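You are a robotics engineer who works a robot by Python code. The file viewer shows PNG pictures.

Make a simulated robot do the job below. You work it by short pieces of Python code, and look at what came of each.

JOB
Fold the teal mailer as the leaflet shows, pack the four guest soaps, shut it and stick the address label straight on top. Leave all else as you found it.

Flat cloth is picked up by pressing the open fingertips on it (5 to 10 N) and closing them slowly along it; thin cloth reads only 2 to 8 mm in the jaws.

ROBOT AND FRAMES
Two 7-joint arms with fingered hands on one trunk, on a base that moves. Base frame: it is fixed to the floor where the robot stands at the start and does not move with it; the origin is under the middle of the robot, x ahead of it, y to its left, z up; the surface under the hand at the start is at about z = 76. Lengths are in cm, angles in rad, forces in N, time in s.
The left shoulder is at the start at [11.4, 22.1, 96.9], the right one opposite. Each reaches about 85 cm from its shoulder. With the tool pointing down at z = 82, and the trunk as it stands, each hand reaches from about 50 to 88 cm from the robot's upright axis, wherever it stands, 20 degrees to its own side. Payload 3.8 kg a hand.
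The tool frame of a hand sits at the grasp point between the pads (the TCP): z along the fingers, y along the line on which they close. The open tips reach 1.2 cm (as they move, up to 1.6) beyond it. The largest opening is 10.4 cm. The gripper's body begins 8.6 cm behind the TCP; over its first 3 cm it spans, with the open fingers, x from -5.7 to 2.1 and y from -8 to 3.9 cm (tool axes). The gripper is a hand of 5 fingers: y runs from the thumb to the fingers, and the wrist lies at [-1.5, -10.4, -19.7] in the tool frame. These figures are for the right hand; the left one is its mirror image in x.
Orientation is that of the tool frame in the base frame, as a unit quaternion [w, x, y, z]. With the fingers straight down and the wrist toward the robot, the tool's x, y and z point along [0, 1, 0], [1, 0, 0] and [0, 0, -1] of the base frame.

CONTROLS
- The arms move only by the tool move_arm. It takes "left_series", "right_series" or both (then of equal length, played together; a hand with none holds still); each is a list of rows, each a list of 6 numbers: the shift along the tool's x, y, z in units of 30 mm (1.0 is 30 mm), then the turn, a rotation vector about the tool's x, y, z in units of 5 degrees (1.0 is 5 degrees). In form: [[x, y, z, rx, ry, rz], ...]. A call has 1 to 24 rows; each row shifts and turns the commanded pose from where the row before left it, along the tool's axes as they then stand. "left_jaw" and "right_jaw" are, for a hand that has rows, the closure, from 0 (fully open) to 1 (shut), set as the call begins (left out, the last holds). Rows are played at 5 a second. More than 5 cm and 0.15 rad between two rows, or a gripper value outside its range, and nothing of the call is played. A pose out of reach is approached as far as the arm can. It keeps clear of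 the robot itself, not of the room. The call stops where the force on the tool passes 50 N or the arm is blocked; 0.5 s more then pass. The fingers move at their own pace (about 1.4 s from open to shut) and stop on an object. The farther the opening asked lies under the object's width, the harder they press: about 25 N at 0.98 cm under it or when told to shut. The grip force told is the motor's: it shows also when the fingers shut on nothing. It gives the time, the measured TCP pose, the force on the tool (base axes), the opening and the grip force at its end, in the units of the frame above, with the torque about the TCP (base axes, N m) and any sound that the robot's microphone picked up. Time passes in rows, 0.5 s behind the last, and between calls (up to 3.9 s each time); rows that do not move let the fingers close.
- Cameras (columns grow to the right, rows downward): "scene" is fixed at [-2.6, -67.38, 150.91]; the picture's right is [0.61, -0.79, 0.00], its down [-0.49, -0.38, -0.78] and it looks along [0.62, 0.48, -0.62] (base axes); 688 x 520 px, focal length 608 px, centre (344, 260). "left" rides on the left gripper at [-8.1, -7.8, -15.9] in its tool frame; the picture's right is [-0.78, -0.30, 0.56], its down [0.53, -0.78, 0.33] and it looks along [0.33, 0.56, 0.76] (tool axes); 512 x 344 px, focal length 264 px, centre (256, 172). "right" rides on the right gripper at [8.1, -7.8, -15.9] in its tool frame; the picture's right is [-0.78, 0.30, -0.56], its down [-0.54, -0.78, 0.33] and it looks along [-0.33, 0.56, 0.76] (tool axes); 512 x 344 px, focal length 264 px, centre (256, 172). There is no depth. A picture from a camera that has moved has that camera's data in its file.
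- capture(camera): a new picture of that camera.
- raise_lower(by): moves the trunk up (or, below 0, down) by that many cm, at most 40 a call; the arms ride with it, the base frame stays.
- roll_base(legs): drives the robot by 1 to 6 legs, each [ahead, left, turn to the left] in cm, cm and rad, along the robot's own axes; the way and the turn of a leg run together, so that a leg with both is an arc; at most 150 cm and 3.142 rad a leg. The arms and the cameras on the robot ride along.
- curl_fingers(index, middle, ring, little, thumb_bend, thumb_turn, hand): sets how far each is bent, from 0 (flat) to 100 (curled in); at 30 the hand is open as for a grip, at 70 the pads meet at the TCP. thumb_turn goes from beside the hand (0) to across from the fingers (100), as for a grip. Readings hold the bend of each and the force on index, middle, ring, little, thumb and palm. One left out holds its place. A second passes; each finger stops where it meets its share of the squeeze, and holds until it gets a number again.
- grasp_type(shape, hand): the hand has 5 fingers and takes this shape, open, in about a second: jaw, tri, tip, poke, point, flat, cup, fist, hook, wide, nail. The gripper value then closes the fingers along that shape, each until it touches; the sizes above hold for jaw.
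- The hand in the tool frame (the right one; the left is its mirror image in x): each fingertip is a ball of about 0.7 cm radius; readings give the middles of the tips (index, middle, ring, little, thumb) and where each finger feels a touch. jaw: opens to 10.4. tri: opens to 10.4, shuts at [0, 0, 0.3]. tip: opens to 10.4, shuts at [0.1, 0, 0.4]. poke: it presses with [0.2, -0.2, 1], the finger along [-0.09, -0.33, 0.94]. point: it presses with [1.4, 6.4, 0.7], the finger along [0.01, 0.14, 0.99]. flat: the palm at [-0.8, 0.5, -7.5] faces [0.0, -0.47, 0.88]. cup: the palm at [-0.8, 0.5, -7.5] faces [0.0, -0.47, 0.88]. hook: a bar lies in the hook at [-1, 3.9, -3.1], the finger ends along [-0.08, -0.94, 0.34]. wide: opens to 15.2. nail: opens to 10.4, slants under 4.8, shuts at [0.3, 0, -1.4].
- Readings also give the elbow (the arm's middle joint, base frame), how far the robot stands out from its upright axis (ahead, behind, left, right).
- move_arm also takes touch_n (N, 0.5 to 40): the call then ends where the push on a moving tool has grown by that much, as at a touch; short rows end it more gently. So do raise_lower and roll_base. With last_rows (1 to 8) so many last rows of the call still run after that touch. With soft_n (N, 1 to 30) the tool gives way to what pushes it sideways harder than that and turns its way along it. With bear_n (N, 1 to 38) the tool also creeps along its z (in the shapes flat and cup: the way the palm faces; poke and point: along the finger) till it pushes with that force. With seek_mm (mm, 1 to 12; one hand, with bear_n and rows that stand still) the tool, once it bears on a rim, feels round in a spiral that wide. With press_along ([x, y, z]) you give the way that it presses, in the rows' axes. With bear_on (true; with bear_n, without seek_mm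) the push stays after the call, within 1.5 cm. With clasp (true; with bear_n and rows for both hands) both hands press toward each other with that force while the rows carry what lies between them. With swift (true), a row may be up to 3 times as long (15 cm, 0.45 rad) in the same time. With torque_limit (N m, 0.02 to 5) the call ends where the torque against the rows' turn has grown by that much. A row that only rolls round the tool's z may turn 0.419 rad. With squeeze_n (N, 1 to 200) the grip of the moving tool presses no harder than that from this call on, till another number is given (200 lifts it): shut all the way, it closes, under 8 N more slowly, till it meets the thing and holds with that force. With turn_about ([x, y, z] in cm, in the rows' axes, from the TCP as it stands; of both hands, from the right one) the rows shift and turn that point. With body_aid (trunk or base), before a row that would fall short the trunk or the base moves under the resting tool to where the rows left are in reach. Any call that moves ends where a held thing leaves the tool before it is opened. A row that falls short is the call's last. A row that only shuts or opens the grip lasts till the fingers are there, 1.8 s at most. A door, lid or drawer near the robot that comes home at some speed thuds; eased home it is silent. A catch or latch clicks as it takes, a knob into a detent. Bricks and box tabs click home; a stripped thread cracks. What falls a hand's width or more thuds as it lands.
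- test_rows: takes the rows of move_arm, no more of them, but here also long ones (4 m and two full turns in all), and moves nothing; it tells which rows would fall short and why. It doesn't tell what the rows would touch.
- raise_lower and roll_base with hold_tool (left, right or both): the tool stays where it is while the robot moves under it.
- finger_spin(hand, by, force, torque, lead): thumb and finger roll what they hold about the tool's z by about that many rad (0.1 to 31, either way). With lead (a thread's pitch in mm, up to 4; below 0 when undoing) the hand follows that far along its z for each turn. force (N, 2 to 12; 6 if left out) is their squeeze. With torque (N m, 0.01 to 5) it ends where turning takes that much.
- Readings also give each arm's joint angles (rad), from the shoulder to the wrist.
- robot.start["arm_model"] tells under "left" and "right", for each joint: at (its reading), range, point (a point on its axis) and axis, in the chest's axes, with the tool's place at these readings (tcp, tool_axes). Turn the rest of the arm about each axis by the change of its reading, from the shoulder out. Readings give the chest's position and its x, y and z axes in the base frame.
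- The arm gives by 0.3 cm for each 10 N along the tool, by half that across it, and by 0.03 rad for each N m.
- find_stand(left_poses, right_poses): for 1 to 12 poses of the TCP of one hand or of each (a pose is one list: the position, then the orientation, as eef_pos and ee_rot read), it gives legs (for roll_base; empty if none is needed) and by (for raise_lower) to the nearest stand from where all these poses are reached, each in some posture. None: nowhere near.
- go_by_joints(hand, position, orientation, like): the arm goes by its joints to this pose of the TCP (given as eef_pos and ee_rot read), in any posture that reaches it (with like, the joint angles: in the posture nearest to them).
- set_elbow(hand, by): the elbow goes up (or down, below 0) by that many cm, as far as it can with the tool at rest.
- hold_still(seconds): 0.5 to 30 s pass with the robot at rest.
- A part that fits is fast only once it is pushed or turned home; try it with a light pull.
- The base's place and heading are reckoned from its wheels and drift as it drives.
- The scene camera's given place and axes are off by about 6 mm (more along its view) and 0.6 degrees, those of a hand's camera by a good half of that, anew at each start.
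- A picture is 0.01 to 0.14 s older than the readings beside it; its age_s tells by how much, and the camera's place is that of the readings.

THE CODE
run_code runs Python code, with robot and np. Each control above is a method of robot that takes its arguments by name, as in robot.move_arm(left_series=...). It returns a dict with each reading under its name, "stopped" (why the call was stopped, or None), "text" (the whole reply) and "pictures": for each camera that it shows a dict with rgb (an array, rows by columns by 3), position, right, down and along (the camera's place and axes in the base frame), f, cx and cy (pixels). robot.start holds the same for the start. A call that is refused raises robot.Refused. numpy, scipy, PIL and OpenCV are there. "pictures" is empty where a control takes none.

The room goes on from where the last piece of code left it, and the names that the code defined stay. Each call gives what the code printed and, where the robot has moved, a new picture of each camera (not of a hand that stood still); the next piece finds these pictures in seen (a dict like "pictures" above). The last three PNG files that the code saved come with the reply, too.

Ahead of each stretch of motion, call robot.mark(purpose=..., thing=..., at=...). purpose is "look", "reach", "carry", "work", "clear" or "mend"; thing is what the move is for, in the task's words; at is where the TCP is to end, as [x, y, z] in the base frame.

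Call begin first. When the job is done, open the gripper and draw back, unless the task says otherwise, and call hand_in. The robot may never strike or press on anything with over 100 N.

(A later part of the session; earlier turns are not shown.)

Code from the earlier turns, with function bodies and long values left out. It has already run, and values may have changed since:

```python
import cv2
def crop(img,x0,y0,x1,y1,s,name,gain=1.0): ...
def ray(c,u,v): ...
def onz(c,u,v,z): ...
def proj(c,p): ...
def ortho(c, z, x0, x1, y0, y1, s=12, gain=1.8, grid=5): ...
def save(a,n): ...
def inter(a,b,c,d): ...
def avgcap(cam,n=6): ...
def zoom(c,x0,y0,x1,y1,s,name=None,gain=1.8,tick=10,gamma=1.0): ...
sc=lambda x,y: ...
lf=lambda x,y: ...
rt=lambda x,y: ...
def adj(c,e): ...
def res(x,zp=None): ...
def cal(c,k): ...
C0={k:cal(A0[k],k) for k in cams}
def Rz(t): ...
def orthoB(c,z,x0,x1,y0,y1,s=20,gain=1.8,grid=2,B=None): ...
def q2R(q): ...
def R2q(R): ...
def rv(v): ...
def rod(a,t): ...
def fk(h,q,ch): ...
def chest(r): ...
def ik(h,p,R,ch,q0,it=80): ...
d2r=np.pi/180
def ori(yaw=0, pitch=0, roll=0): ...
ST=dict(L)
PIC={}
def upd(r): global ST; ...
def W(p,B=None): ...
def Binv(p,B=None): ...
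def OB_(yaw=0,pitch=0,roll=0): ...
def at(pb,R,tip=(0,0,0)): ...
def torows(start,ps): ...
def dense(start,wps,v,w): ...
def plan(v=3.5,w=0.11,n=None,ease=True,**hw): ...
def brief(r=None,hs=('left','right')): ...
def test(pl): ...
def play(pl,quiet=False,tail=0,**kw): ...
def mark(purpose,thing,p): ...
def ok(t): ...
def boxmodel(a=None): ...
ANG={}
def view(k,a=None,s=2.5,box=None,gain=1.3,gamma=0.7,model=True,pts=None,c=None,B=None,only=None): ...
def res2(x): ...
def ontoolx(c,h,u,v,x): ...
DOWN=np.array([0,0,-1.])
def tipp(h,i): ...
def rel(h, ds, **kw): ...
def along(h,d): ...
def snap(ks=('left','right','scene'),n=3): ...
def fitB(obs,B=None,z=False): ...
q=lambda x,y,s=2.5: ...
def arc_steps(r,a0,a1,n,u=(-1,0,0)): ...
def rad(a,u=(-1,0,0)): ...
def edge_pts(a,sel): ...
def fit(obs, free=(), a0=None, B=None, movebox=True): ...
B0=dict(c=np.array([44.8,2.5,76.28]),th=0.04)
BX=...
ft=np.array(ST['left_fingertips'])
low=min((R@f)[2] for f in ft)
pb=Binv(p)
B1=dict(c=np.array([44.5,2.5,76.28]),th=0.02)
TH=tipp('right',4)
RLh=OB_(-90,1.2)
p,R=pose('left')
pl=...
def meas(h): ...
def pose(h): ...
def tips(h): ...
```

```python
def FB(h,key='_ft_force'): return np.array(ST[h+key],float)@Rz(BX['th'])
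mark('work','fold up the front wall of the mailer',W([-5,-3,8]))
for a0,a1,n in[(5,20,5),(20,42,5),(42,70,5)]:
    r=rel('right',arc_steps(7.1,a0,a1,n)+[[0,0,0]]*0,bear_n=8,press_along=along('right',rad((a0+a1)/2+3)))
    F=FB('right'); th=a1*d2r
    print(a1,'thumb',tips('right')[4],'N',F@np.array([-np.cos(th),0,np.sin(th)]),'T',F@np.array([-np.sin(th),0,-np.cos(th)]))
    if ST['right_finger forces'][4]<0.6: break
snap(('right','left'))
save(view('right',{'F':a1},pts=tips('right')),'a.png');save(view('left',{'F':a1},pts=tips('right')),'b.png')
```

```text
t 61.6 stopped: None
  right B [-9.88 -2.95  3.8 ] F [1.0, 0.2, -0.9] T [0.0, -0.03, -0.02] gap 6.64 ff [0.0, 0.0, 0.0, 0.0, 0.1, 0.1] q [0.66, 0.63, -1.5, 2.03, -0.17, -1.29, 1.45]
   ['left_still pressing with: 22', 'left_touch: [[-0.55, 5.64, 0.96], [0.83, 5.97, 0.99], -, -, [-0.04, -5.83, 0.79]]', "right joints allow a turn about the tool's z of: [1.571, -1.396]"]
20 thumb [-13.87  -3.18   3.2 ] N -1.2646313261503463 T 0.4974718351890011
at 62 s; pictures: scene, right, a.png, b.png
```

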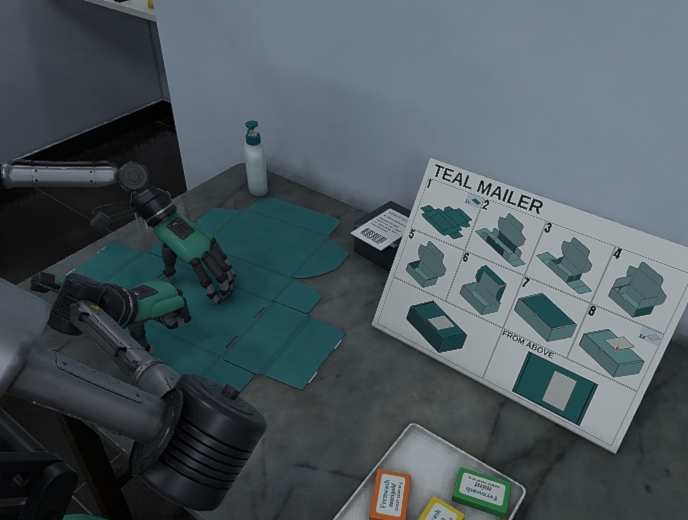

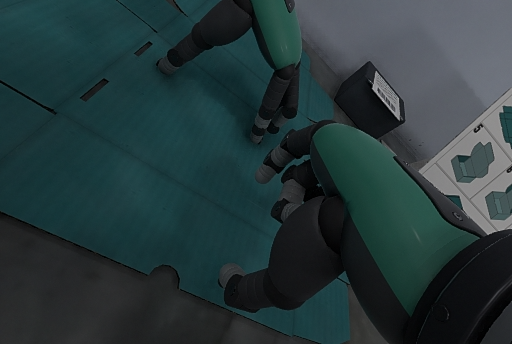

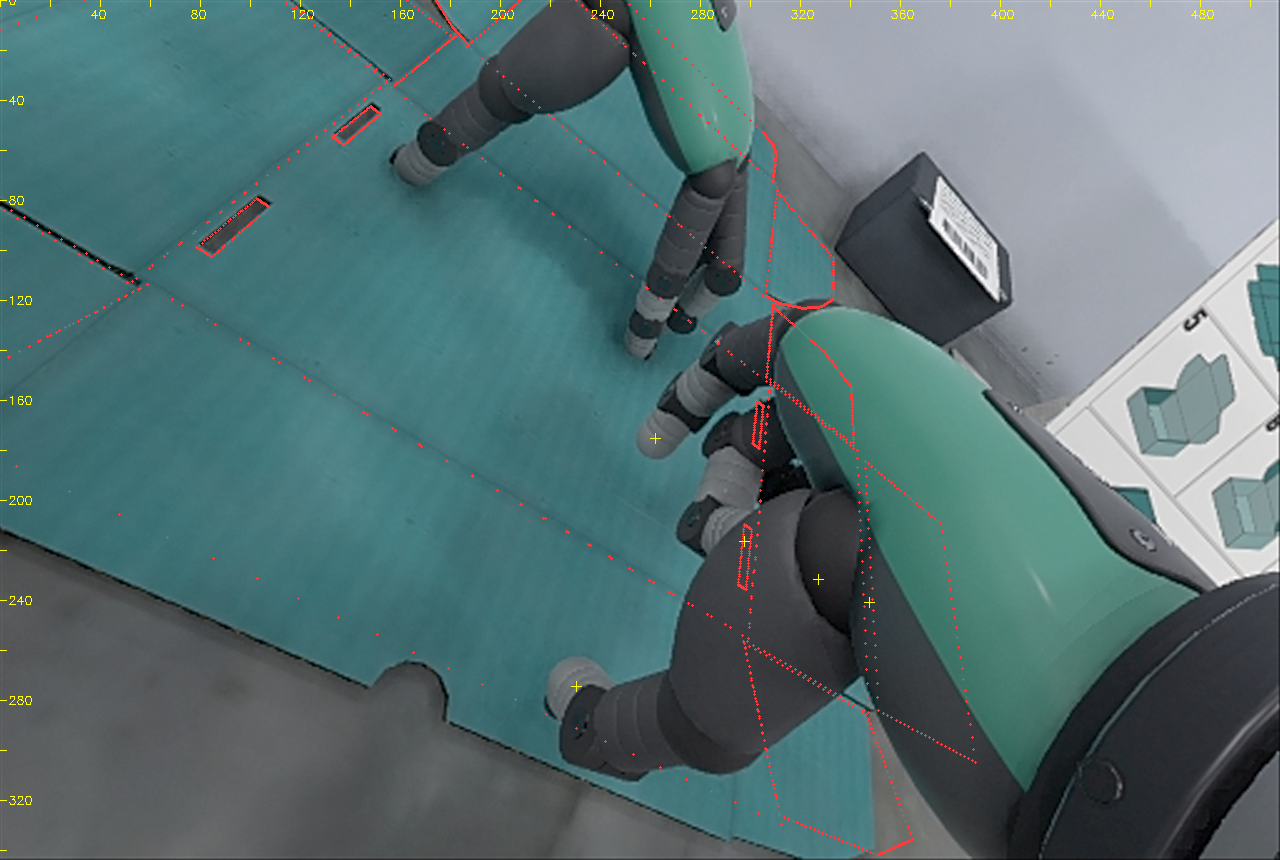

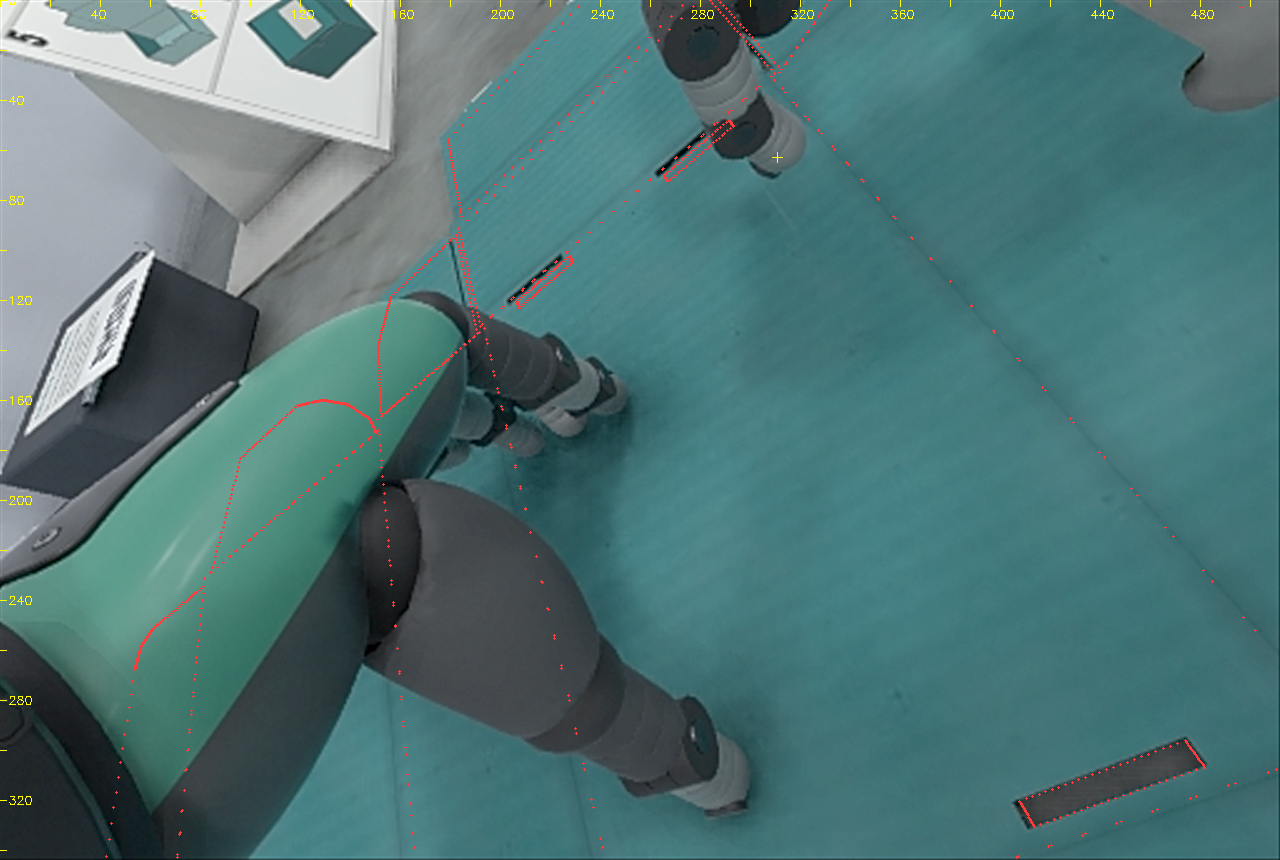

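```python
TH=tipp('right',4)
pl=plan(v=1.2,right=[at([-15.7,-3,2.4],OB_(0,10),TH),at([-16.0,-3,1.1],OB_(0,10),TH)])
mark('mend','get under the front wall of the mailer',W([-10.8,-2.8,1.2]))
r=play(pl,quiet=True); print(tips('right')[4])
r=rel('left',[[0,0,-0.1],[0,0,-0.1],[0,0,0]],bear_n=34,bear_on=True)
dx=-14.7-tips('right')[4][0]; dz=0.6-tips('right')[4][2]
r=rel('right',[[0.1,0,dz*.6],[0.1,0,dz*.4],[0.1,0,0]]+[[(dx-0.3)/5,0,0]]*5+[[0,0,0]],bear_n=5,press_along=along('right',DOWN))
print(tips('right')[4],ST['right_fingertips'][4])
r=rel('right',[[0.05,0,0.1]]*2+[[0.03,0,0.17]]*4+[[0,0,0]]*2,bear_n=13,press_along=along('right',[1,0,0]))
def NT(th):
    F=FB('right','_mean force'); th*=d2r
    return F@np.array([-np.cos(th),0,np.sin(th)]),F@np.array([-np.sin(th),0,-np.cos(th)])
def thF():
    t=tips('right')[4]; return np.degrees(np.arcsin(np.clip((t[2]-0.63)/7.35,-1,1)))
print(tips('right')[4],thF(),NT(thF()))
```

```text
[-16.11  -2.71   1.01]
t 63.8 stopped: None
  left B [ 3.21  2.4  -0.17] F [-2.2, 4.7, 33.6] T [-0.68, -0.23, 0.05] gap 10.04 ff [1.1, 22.1, 0.1, 0.1, 10.1, 0.0] q [0.78, 0.46, -1.04, 1.2, 1.43, -0.96, -1.06]
   ['left_still pressing with: 34', 'left_touch: [[-0.57, 5.65, 1.0], [0.79, 5.91, 0.92], -, -, [-0.02, -6.06, 0.76]]', "left joints allow a turn about the tool's z of: [0.698, -2.967]"]
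t 66.1 stopped: None
  right B [-10.78  -2.63   1.1 ] F [-3.8, 0.5, 5.1] T [-0.05, 0.28, -0.03] gap 6.59 ff [0.0, 0.0, 0.0, 0.1, 7.9, 0.0] q [0.61, 0.61, -1.51, 1.97, -0.22, -1.25, 1.47]
   ['left_still pressing with: 34', 'left_touch: [[-0.58, 5.59, 0.97], [0.75, 5.89, 0.99], -, -, [-0.12, -6.08, 0.58]]', 'right_touch: [-, -, -, -, [-0.54, -4.14, 0.62]]', "right joints allow a turn about the tool's z of: [1.745, -1.571]"]
[-14.93  -2.86   0.62] [-0.22, -4.14, -0.06]
t 68.1 stopped: None
  right B [-10.38  -2.59   1.78] F [-13.8, -2.4, -0.7] T [-0.02, 0.15, -0.13] gap 6.79 ff [0.0, 0.0, 0.0, 0.1, 15.4, 0.0] q [0.62, 0.61, -1.5, 1.98, -0.2, -1.25, 1.45]
   ['left_mean force: [-1.74, 3.01, 33.92]', 'left_still pressing with: 34', 'left_touch: [[-0.59, 5.6, 0.82], [0.67, 5.9, 1.02], -, -, [0.0, -6.08, 0.73]]', 'right_mean force: [-12.83, -2.03, -0.45]', 'right_touch: [-, -, -, -, [-0.66, -4.45, 0.79]]', "right joints allow a turn about the tool's z of: [1.745, -1.571]"]
[-14.85  -2.89   1.06] 3.3182226556276366 (np.float64(12.940265507411498), np.float64(1.2010160752276164))
at 68 s; pictures: scene, right
```

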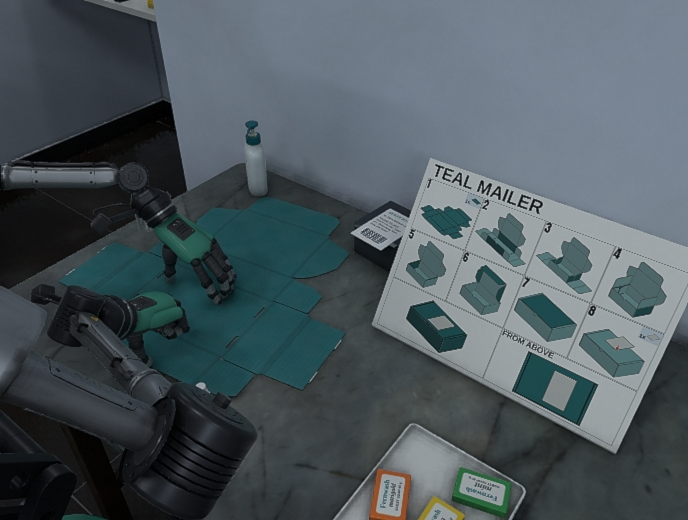

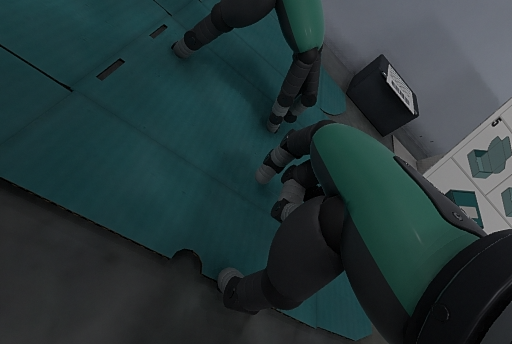

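```python
mark('work','fold up the front wall of the mailer',W([-9,-2.7,5]))
a0=3.5
for da in (3.5,3.5,4):
    r=rel('right',arc_steps(7.0,a0,a0+da,2)+[[0,0,0]]*3,bear_n=13,press_along=along('right',rad(a0+da/2))); a0+=da
    print('>>',tips('right')[4],thF(),NT(thF()),ST['right_fingertips'][4])
    if ST['right_finger forces'][4]<0.6 or NT(thF())[1]>4.2: break
snap(('right',))
save(view('right',{'F':thF()},box=(140,180,340,340),s=7),'a.png')
```

```text
t 69.6 stopped: None
  right B [-10.14  -2.66   2.13] F [-14.7, -1.8, -0.1] T [-0.04, 0.24, -0.09] gap 6.79 ff [0.1, 0.1, 0.1, 0.0, 14.5, 0.0] q [0.62, 0.61, -1.5, 1.99, -0.19, -1.26, 1.44]
   ['left_mean force: [-0.02, 2.92, 32.95]', 'left_still pressing with: 34', 'left_touch: [[-0.66, 5.62, 0.94], [0.79, 5.96, 0.98], -, -, [-0.01, -6.09, 0.6]]', 'right_mean force: [-13.52, -1.82, -0.28]', 'right_touch: [-, -, -, -, [-0.85, -4.29, 0.93]]', "right joints allow a turn about the tool's z of: [1.745, -1.396]"]
>> [-14.45  -3.01   1.51] 6.8640822094678535 (np.float64(13.510291357571374), np.float64(1.908353539237396)) [-0.34, -4.14, -0.03]
t 71.1 stopped: None
  right B [-10.18  -2.71   2.64] F [-13.0, -1.8, -1.0] T [-0.01, 0.22, -0.11] gap 6.79 ff [0.0, 0.1, 0.0, 0.0, 13.3, 0.0] q [0.63, 0.62, -1.49, 2.0, -0.18, -1.27, 1.44]
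   ['left_mean force: [-0.53, 3.36, 33.64]', 'left_still pressing with: 34', 'left_touch: [[-0.66, 5.71, 0.9], [0.8, 6.11, 0.89], -, -, [-0.17, -6.49, 0.73]]', 'right_mean force: [-13.44, -1.95, -0.78]', 'right_touch: [-, -, -, -, [-0.95, -4.35, 0.88]]', "right joints allow a turn about the tool's z of: [1.745, -1.396]"]
>> [-14.47  -3.07   1.98] 10.595176212558837 (np.float64(13.205727969889564), np.float64(3.2637630998046028)) [-0.34, -4.14, -0.03]
t 72.6 stopped: None
  right B [-10.    -2.55   3.  ] F [-12.9, -2.2, -0.8] T [-0.01, 0.2, -0.12] gap 6.79 ff [0.0, 0.0, 0.0, 0.0, 13.1, 0.1] q [0.63, 0.62, -1.48, 2.01, -0.17, -1.28, 1.43]
   ['left_mean force: [0.15, 2.97, 33.34]', 'left_still pressing with: 34', 'left_touch: [[-0.55, 5.72, 0.84], [0.74, 6.0, 0.93], -, -, [-0.06, -6.3, 0.63]]', 'right_mean force: [-13.4, -2.0, -0.82]', 'right_touch: [-, -, -, -, [-0.88, -4.28, 0.86]]', "right joints allow a turn about the tool's z of: [1.571, -1.396]"]
>> [-14.29  -2.91   2.35] 13.548121034788535 (np.float64(12.979051858426459), np.float64(3.970996838129737)) [-0.34, -4.14, -0.03]
at 73 s; pictures: scene, right, left, a.png
```

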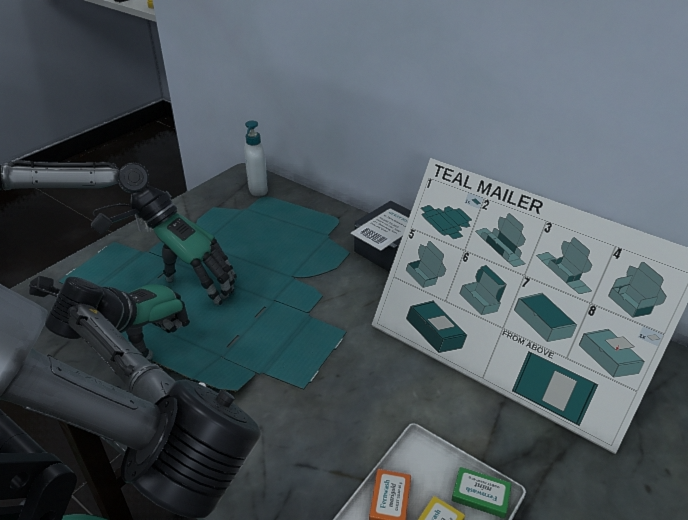

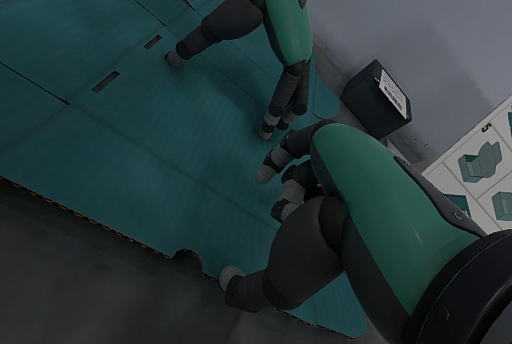

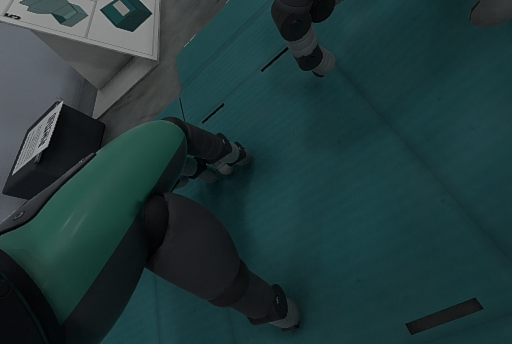

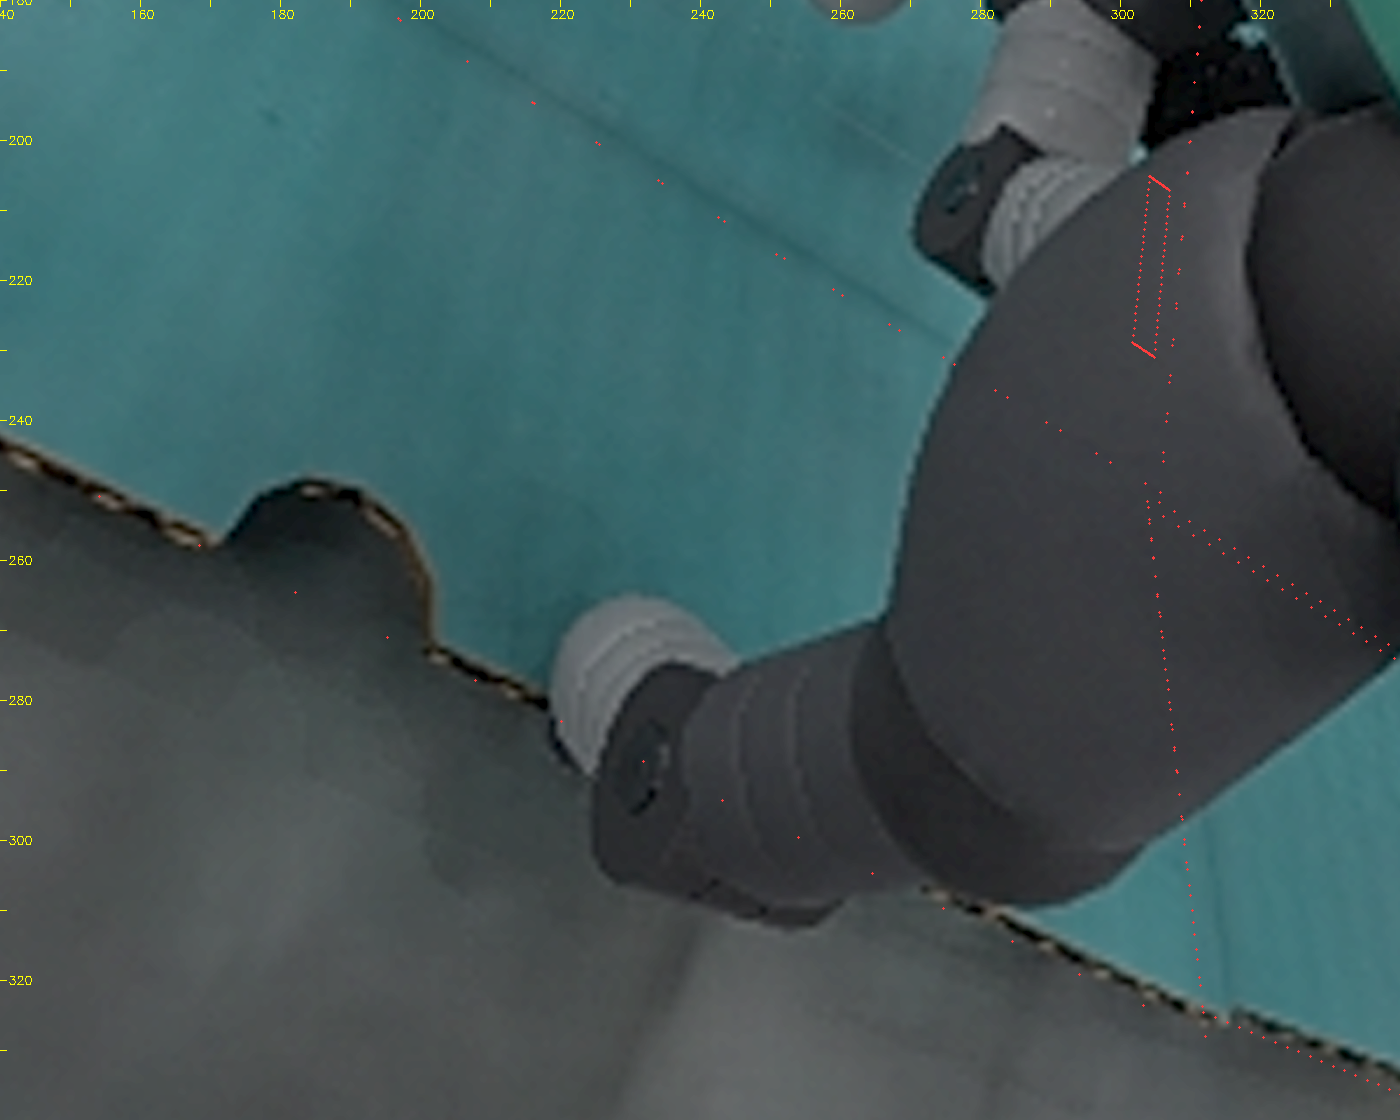

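```python
a0=13.5
for da in (3.5,3.5,3.5,4):
    r=rel('right',arc_steps(7.0,a0,a0+da,2)+[[0,0,0]]*3,bear_n=17,press_along=along('right',rad(a0+da/2))); a0+=da
    N_,T_=NT(thF())
    print('>>',tips('right')[4],thF(),N_,T_,ST['right_fingertips'][4])
    if ST['right_finger forces'][4]<0.6 or T_/N_>0.38: break
snap(('right',))
save(view('right',{'F':thF()}),'a.png')
```

```text
t 74.1 stopped: None
  right B [-9.72 -2.68  3.43] F [-14.2, -3.2, 0.2] T [-0.08, 0.22, -0.11] gap 6.83 ff [0.0, 0.0, 0.0, 0.0, 14.7, 0.0] q [0.64, 0.62, -1.48, 2.01, -0.16, -1.28, 1.42]
   ['left_mean force: [0.45, 3.73, 33.82]', 'left_still pressing with: 34', 'left_touch: [[-0.67, 5.43, 0.89], [0.69, 6.1, 0.97], -, -, [-0.06, -6.33, 0.83]]', 'right_mean force: [-14.72, -3.31, 0.21]', 'right_touch: [-, -, -, -, [-0.9, -4.55, 0.89]]', "right joints allow a turn about the tool's z of: [1.571, -1.396]"]
>> [-14.22  -3.12   2.8 ] 17.146163116791726 14.433332371919564 4.2332380935883185 [-0.4, -4.33, -0.04]
t 75.3 stopped: None
  right B [-9.5  -2.73  3.72] F [-17.0, -3.5, 1.8] T [-0.05, 0.33, -0.13] gap 6.84 ff [0.0, 0.0, 0.0, 0.0, 17.7, 0.0] q [0.64, 0.62, -1.47, 2.02, -0.14, -1.29, 1.41]
   ['left_mean force: [1.13, 2.58, 32.63]', 'left_still pressing with: 34', 'left_touch: [[-0.49, 5.38, 0.91], [0.76, 5.98, 1.05], -, -, [0.11, -6.15, 0.62]]', 'right_mean force: [-16.95, -3.73, 1.13]', 'right_touch: [-, -, -, -, [-1.03, -4.41, 0.91]]', "right joints allow a turn about the tool's z of: [1.571, -1.396]"]
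>> [-13.91  -3.22   3.12] 19.82020637614321 16.66473001364947 4.805156787116683 [-0.45, -4.2, 0.03]
t 76.8 stopped: None
  right B [-7.75 -2.77  3.99] F [0.3, -0.4, 0.3] T [0.02, 0.0, -0.05] gap 6.65 ff [0.0, 0.0, 0.1, 0.0, 0.1, 0.1] q [0.66, 0.6, -1.45, 1.97, -0.14, -1.25, 1.4]
   ['left_mean force: [-0.56, 3.37, 35.09]', 'left_still pressing with: 34', 'left_touch: [[-0.61, 5.68, 0.92], [0.83, 6.08, 0.89], -, -, [-0.07, -6.33, 0.76]]', 'right_mean force: [0.24, -0.13, -0.08]', "right joints allow a turn about the tool's z of: [1.571, -1.222]"]
>> [-11.81  -2.9    3.35] 21.7084349658147 -0.23328593508720866 -0.006768674130370314 [-0.1, -4.11, -0.09]
at 77 s; pictures: scene, right, a.png
```

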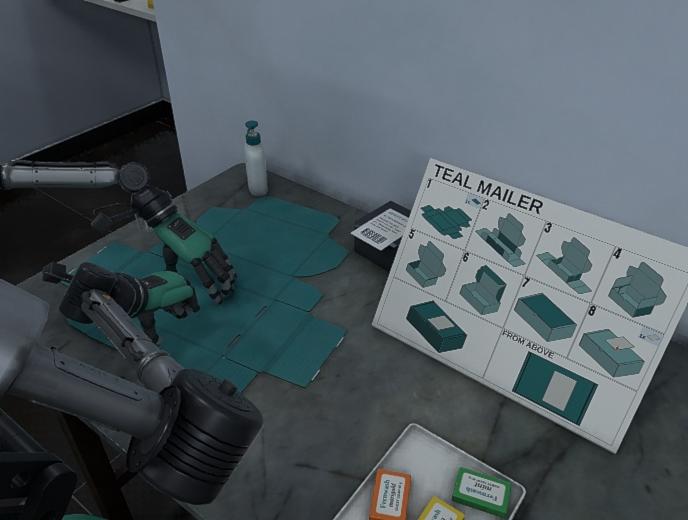

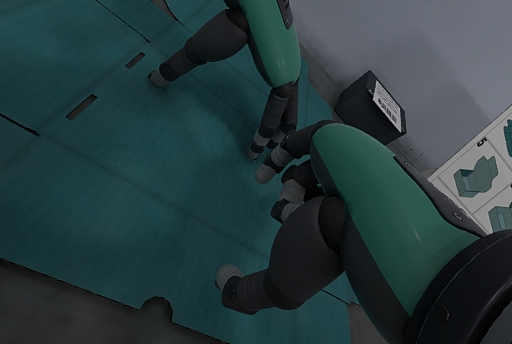

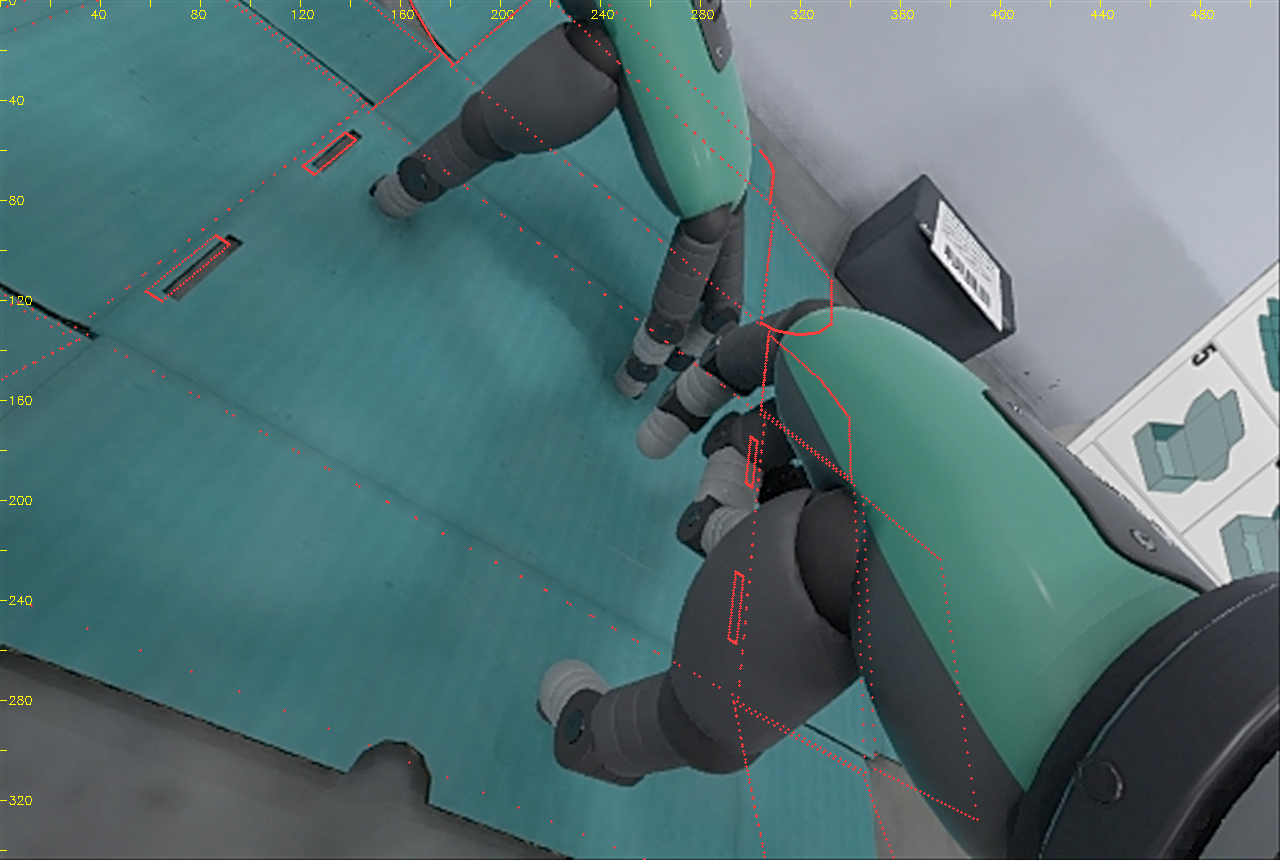

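```python
snap(('left','scene'))
save(view('left',{}),'b.png'); save(view('scene',{},box=(180,100,420,300),s=5),'c.png')
b,a=fit([('right','slotL-1','c',q(201,268)),('right','slotL1','c',q(335,152)),('right','base',(0,3),q(97,335)),('right','base',(0,3),q(500,548)),('right','F',(1,2),q(5,648)),('right','F',(1,2),q(345,772)),('right','F',(1,2),q(560,853))],free=('F',))
save(view('right',a,B=b),'a.png')
```

```text
box [46.74  2.31 76.28] 0.163 {'F': np.float64(0.8)} res [ 0.4  0.  -0.4 -0.2 -0.6  0.9  0.1  0.2 -0.4]
at 77 s; pictures: b.png, c.png, a.png
```

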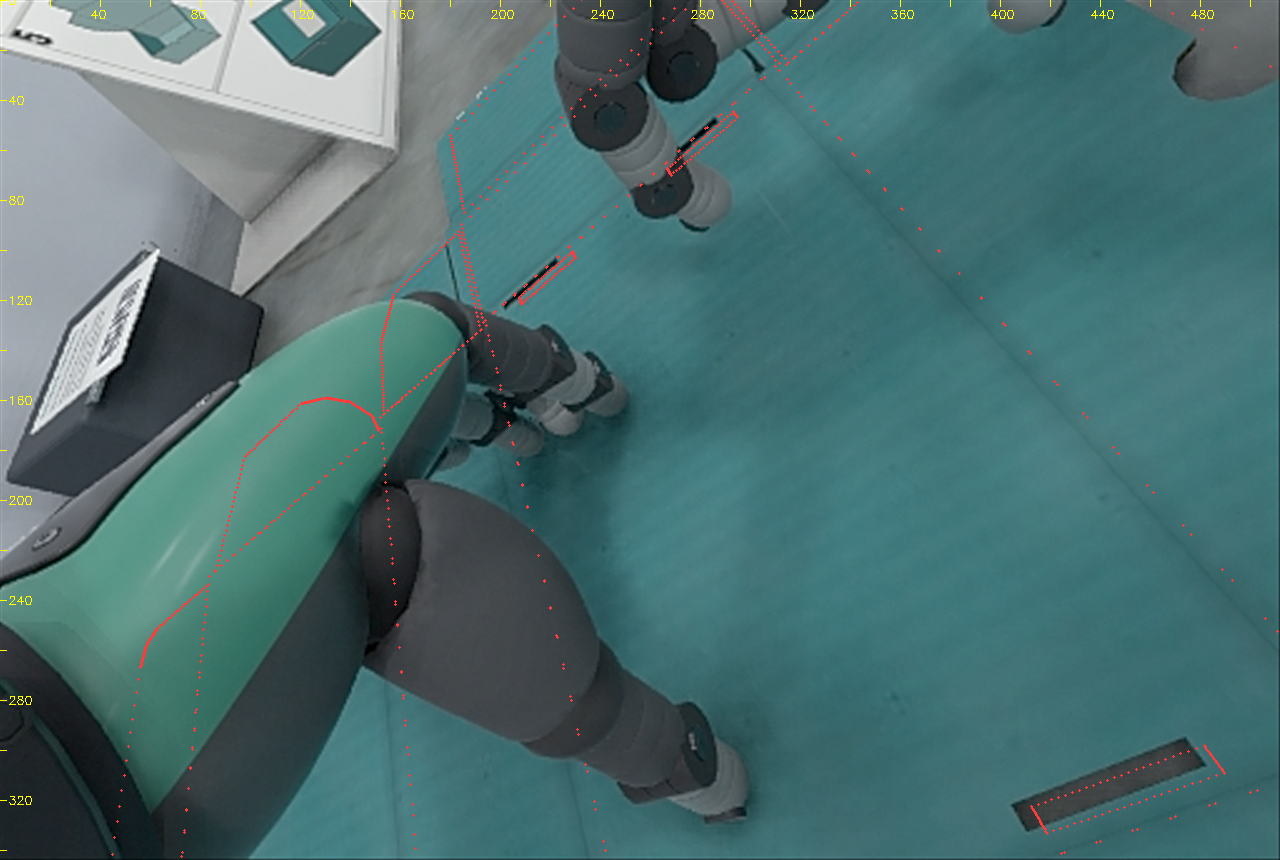

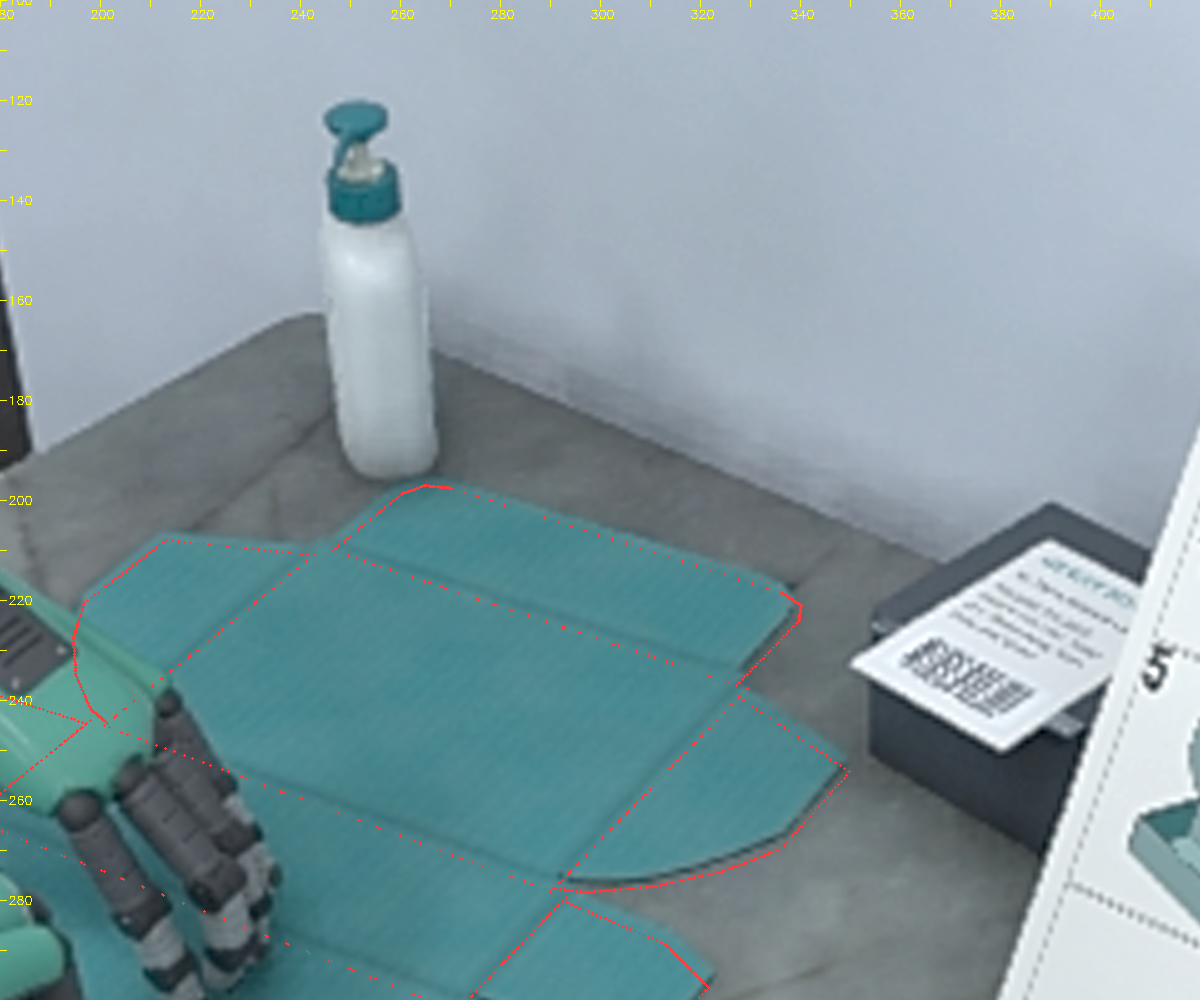

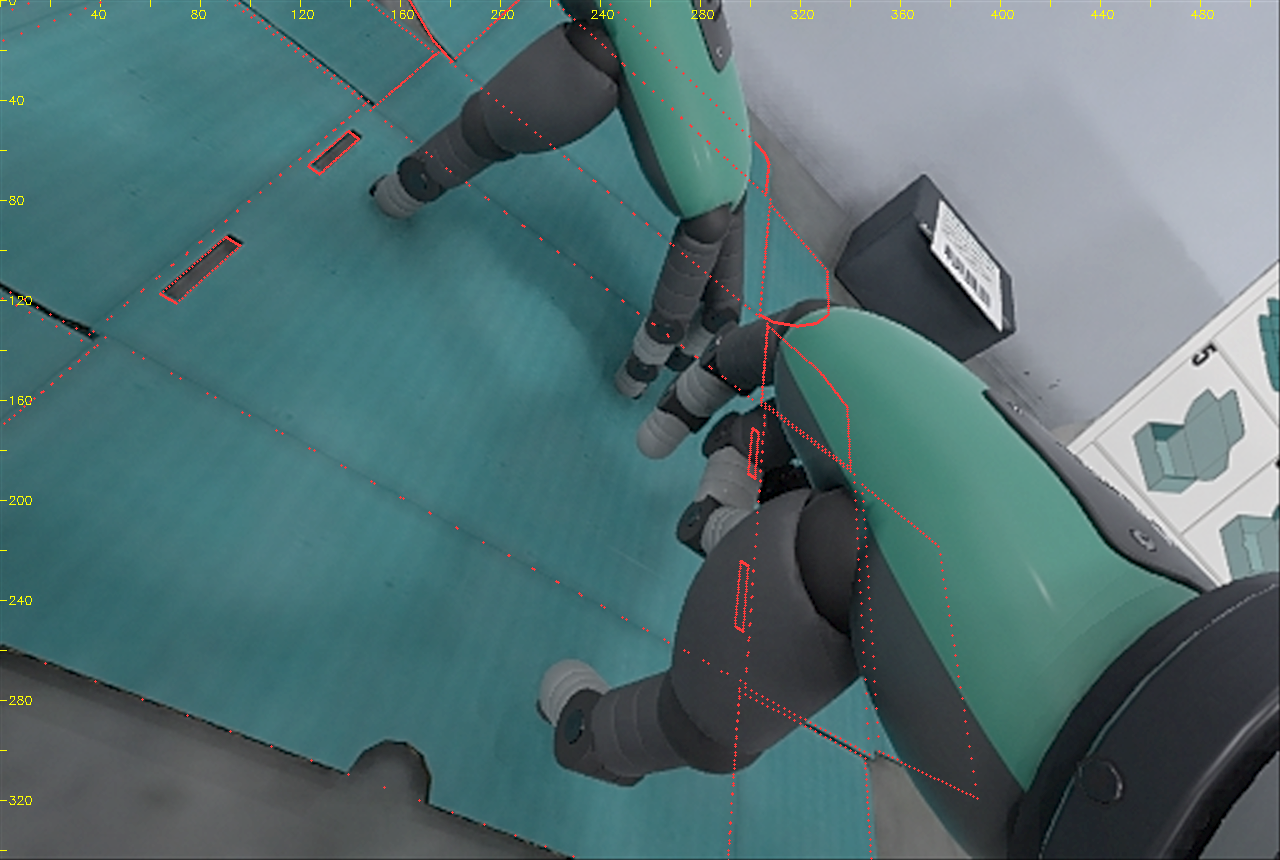

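```python
BX=b
cs=C0['scene']
def tall(c,base,top):
    p=onz(c,*base,76.1); d=ray(c,*top); o=c['position']
    t=((p-o)[:2]@d[:2])/(d[:2]@d[:2]); return p,(o+t*d)[2]-76.1
BOT={}
for n,bs,tp_,r_ in [('yellow',(211.5,437),(200,385.5),1.7),('clear',(145.5,226.5),(135.5,184),1.6),('pump',(257.5,189.5),(251,123),2.6)]:
    p,hh=tall(cs,bs,tp_); BOT[n]=(p,r_,hh); print(n,p,hh,'B',Binv(p))
print('yellow from right cam',onz(C0['right'],76.5,348,76.1))
save(ortho(PIC['scene'],76.1,10,95,-70,45,s=12),'a.png')
```

```text
yellow [ 29.01 -20.05  76.1 ] 11.302948574871365 B [-21.13 -19.18  -0.18]
clear [57.24 30.   76.1 ] 10.436463422591615 B [14.86 25.61 -0.18]
pump [82.48 21.35 76.1 ] 16.646546179202645 B [38.36 12.97 -0.18]
yellow from right cam [ 29.6  -19.85  76.1 ]
at 77 s; pictures: a.png
```

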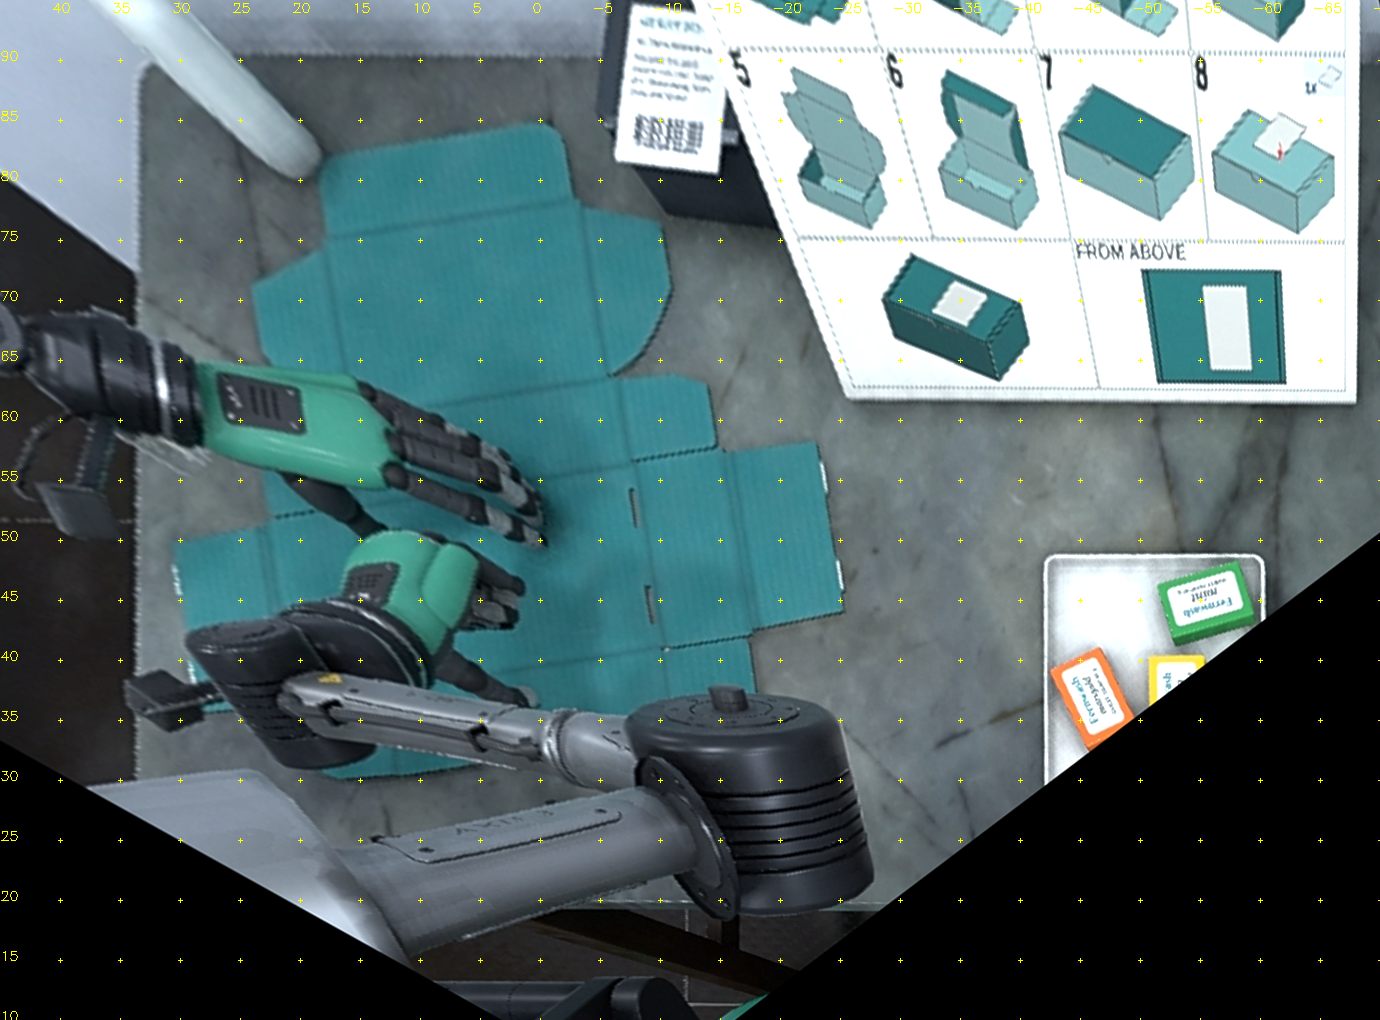

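```python
MCP={0:(1.2,2.2,-8.3),1:(-0.9,2.5,-8.5),2:(-2.9,2.2,-8.6),3:(-4.7,1.6,-9.2)}
FL={0:(4.6,2.3,2.1),1:(4.9,2.4,2.1),2:(4.6,2.3,2.1),3:(3.8,2.0,1.9)}
def finger_pts(i,tip):
    m=np.array(MCP[i]); tip=np.array(tip,float); d=tip-m; D=np.hypot(d[1],d[2]); l=FL[i]
    bs=np.linspace(0,1.9,60); ch=np.array([abs(l[0]+l[1]*np.exp(-1j*b)+l[2]*np.exp(-1.75j*b)) for b in bs]); b=bs[np.argmin(abs(ch-D))]
    z=np.cumsum([l[0],l[1]*np.exp(-1j*b),l[2]*np.exp(-1.75j*b)]); z=z*(d[2]+1j*d[1])/z[-1]
    J=[m]+[m+np.array([d[0]*f,w.imag,w.real]) for f,w in zip((.5,.77,1),z)]
    return [(J[0]*.66+J[1]*.34,.95),(J[0]*.33+J[1]*.67,.9),(J[1],.9),((J[1]+J[2])/2,.8),(J[2],.78),((J[2]+J[3])/2,.7),(J[3],.7)]
def hand_spheres(h,ft):
    ft=np.array(ft,float).copy(); sx=1 if h=='right' else -1; ft[:,0]*=sx
    S_=[]
    for x in(0.3,-1.7,-3.8): S_+=[((x,1.9,-9.3),1.9,'palm'),((x,-1.3,-11.5),2.1,'palm'),((x,-4.0,-13.3),2.2,'heel')]
    S_+=[((-1.5,-7,-15.7),3.5,'wrist'),((-1.5,-10.4,-19.7),4.3,'wrist'),((8.4,-8.3,-16.7),2.8,'cam'),((4,-8.8,-17),1.5,'cam')]
    for i in range(4): S_+=[(p,r,'f%d%s'%(i,'t' if k>=5 else '')) for k,(p,r) in enumerate(finger_pts(i,ft[i]))]
    t=ft[4]; b=np.array([0.0,-3.3,-10.5]); d=t-b; D=np.linalg.norm(d); u=d/D; n=np.array([0,-u[2],u[1]]); bul=np.sqrt(max(11.0**2-D**2,0))*0.42
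    for f,r,k,nm in((.15,1.9,.4,'thb'),(.35,1.7,.7,'thb'),(.55,1.15,.9,'th'),(.7,1.0,1,'th'),(.82,.95,1,'th'),(.92,.78,.5,'tht'),(1,.75,0,'tht')): S_.append((b+d*f+n*bul*k,r,nm))
    Pn=np.array([s[0] for s in S_],float); Pn[:,0]*=sx
    return Pn,np.array([s[1] for s in S_]),[s[2] for s in S_]
def polydist(Pn,poly):
    n=np.cross(poly[1]-poly[0],poly[-1]-poly[0]); n/=np.linalg.norm(n); c=poly.mean(0)
    dn=(Pn-poly[0])@n; inside=np.ones(len(Pn),bool); de=np.full(len(Pn),1e9)
    for i in range(len(poly)):
        a,b_=poly[i],poly[(i+1)%len(poly)]; e=b_-a; m=np.cross(n,e); m*=np.sign(m@(c-a))
        inside&=(Pn-a)@m>=0; t=np.clip((Pn-a)@e/(e@e),0,1); de=np.minimum(de,np.linalg.norm(Pn-a-t[:,None]*e,axis=1))
    return np.where(inside,abs(dn),de)
def clear(h,pR,ft=None,a=None,other=None,thr=1.0,B=None):
    Pn,rr,nm=hand_spheres(h,ST[h+'_fingertips'] if ft is None else ft); Pw=Pn@pR[1].T+pR[0]; Pb=Binv(Pw,B); out={}
    def add(k,d):
        for g in set(nm):
            v=min(x for x,n_ in zip(d,nm) if n_==g)
            if v<thr: out[g+'-'+k]=round(float(v),1)
    for k,poly in boxmodel(ANG if a is None else a).items():
        if k.startswith('slot') or abs(poly[:,2]).max()<0.05: continue
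        add(k,polydist(Pb,poly)-rr-0.08)
    add('table',Pb[:,2]-rr)
    for k,(p,r_,hh) in BOT.items():
        dr=np.linalg.norm(Pw[:,:2]-p[:2],axis=1)-r_; dz=Pw[:,2]-76.1-hh; add(k,np.hypot(np.maximum(dr,0),np.maximum(dz,0))-rr-1.0)
    if other is not None:
        oh='left' if h=='right' else 'right'; P2,r2,n2=hand_spheres(oh,other[1] if other[1] is not None else ST[oh+'_fingertips']); P2=P2@other[0][1].T+other[0][0]
        add('other',(np.linalg.norm(Pw[:,None]-P2[None],axis=2)-r2[None]).min(1)-rr-1.0)
    return dict(sorted(out.items(),key=lambda x:x[1]))
def check(pl,fts={},angs=None,thr=0.5,skip=()):
    N=len(next(iter(pl.values())))
    for h in pl:
        oh='left' if h=='right' else 'right'; worst={}
        for i in range(N):
            o=(pl[oh][i] if oh in pl else meas(oh),fts.get(oh))
            for k,v in clear(h,pl[h][i],fts.get(h),angs[i] if isinstance(angs,list) else angs,o,thr).items():
                if any(s_ in k for s_ in skip): continue
                if v<worst.get(k,(9,))[0]: worst[k]=(v,i)
        print('check',h,dict(sorted(worst.items(),key=lambda x:x[1])))
def drawhand(im,k,h,s=2.5,box=(0,0)):
    c=PIC[k]; Pn,rr,nm=hand_spheres(h,ST[h+'_fingertips']); p,R=meas(h); Pw=Pn@R.T+p
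    for p_,r_ in zip(Pw,rr):
        d=(p_-c['position'])@c['along']
        if d>3: uv=(proj(c,p_)-box[:2])*s; cv2.circle(im,(int(uv[0]),int(uv[1])),int(r_/d*c['f']*s),(255,255,0),1)
    return im
im=view('scene',box=(20,130,280,400),s=5,model=False); drawhand(im,'scene','left',5,(20,130)); drawhand(im,'scene','right',5,(20,130)); save(im,'a.png')
im=view('right',model=False); drawhand(im,'right','left'); save(im,'b.png')
TH=np.array([-0.06,-4.07,-0.07])
pl=plan(v=2.5,w=0.13,right=[at([-11,-11,5.5],OB_(35,5),TH),at([-9.5,-19,4],OB_(75,8),TH),at([-9.8,-20.1,1.2],OB_(88,10),TH)])
check(pl); t=test(pl)
```

```text
check right {'tht-table': (0.5, 13)}
test 14 rows: every row is in reach
right fingertips at the last pose, as now bent (base frame): [[39.4, -11.0, 78.7], [41.0, -16.1, 82.6], [42.6, -16.4, 83.4], [43.8, -16.4, 84.0], [40.5, -19.1, 77.4]]
at 77 s; pictures: scene, a.png, b.png
```

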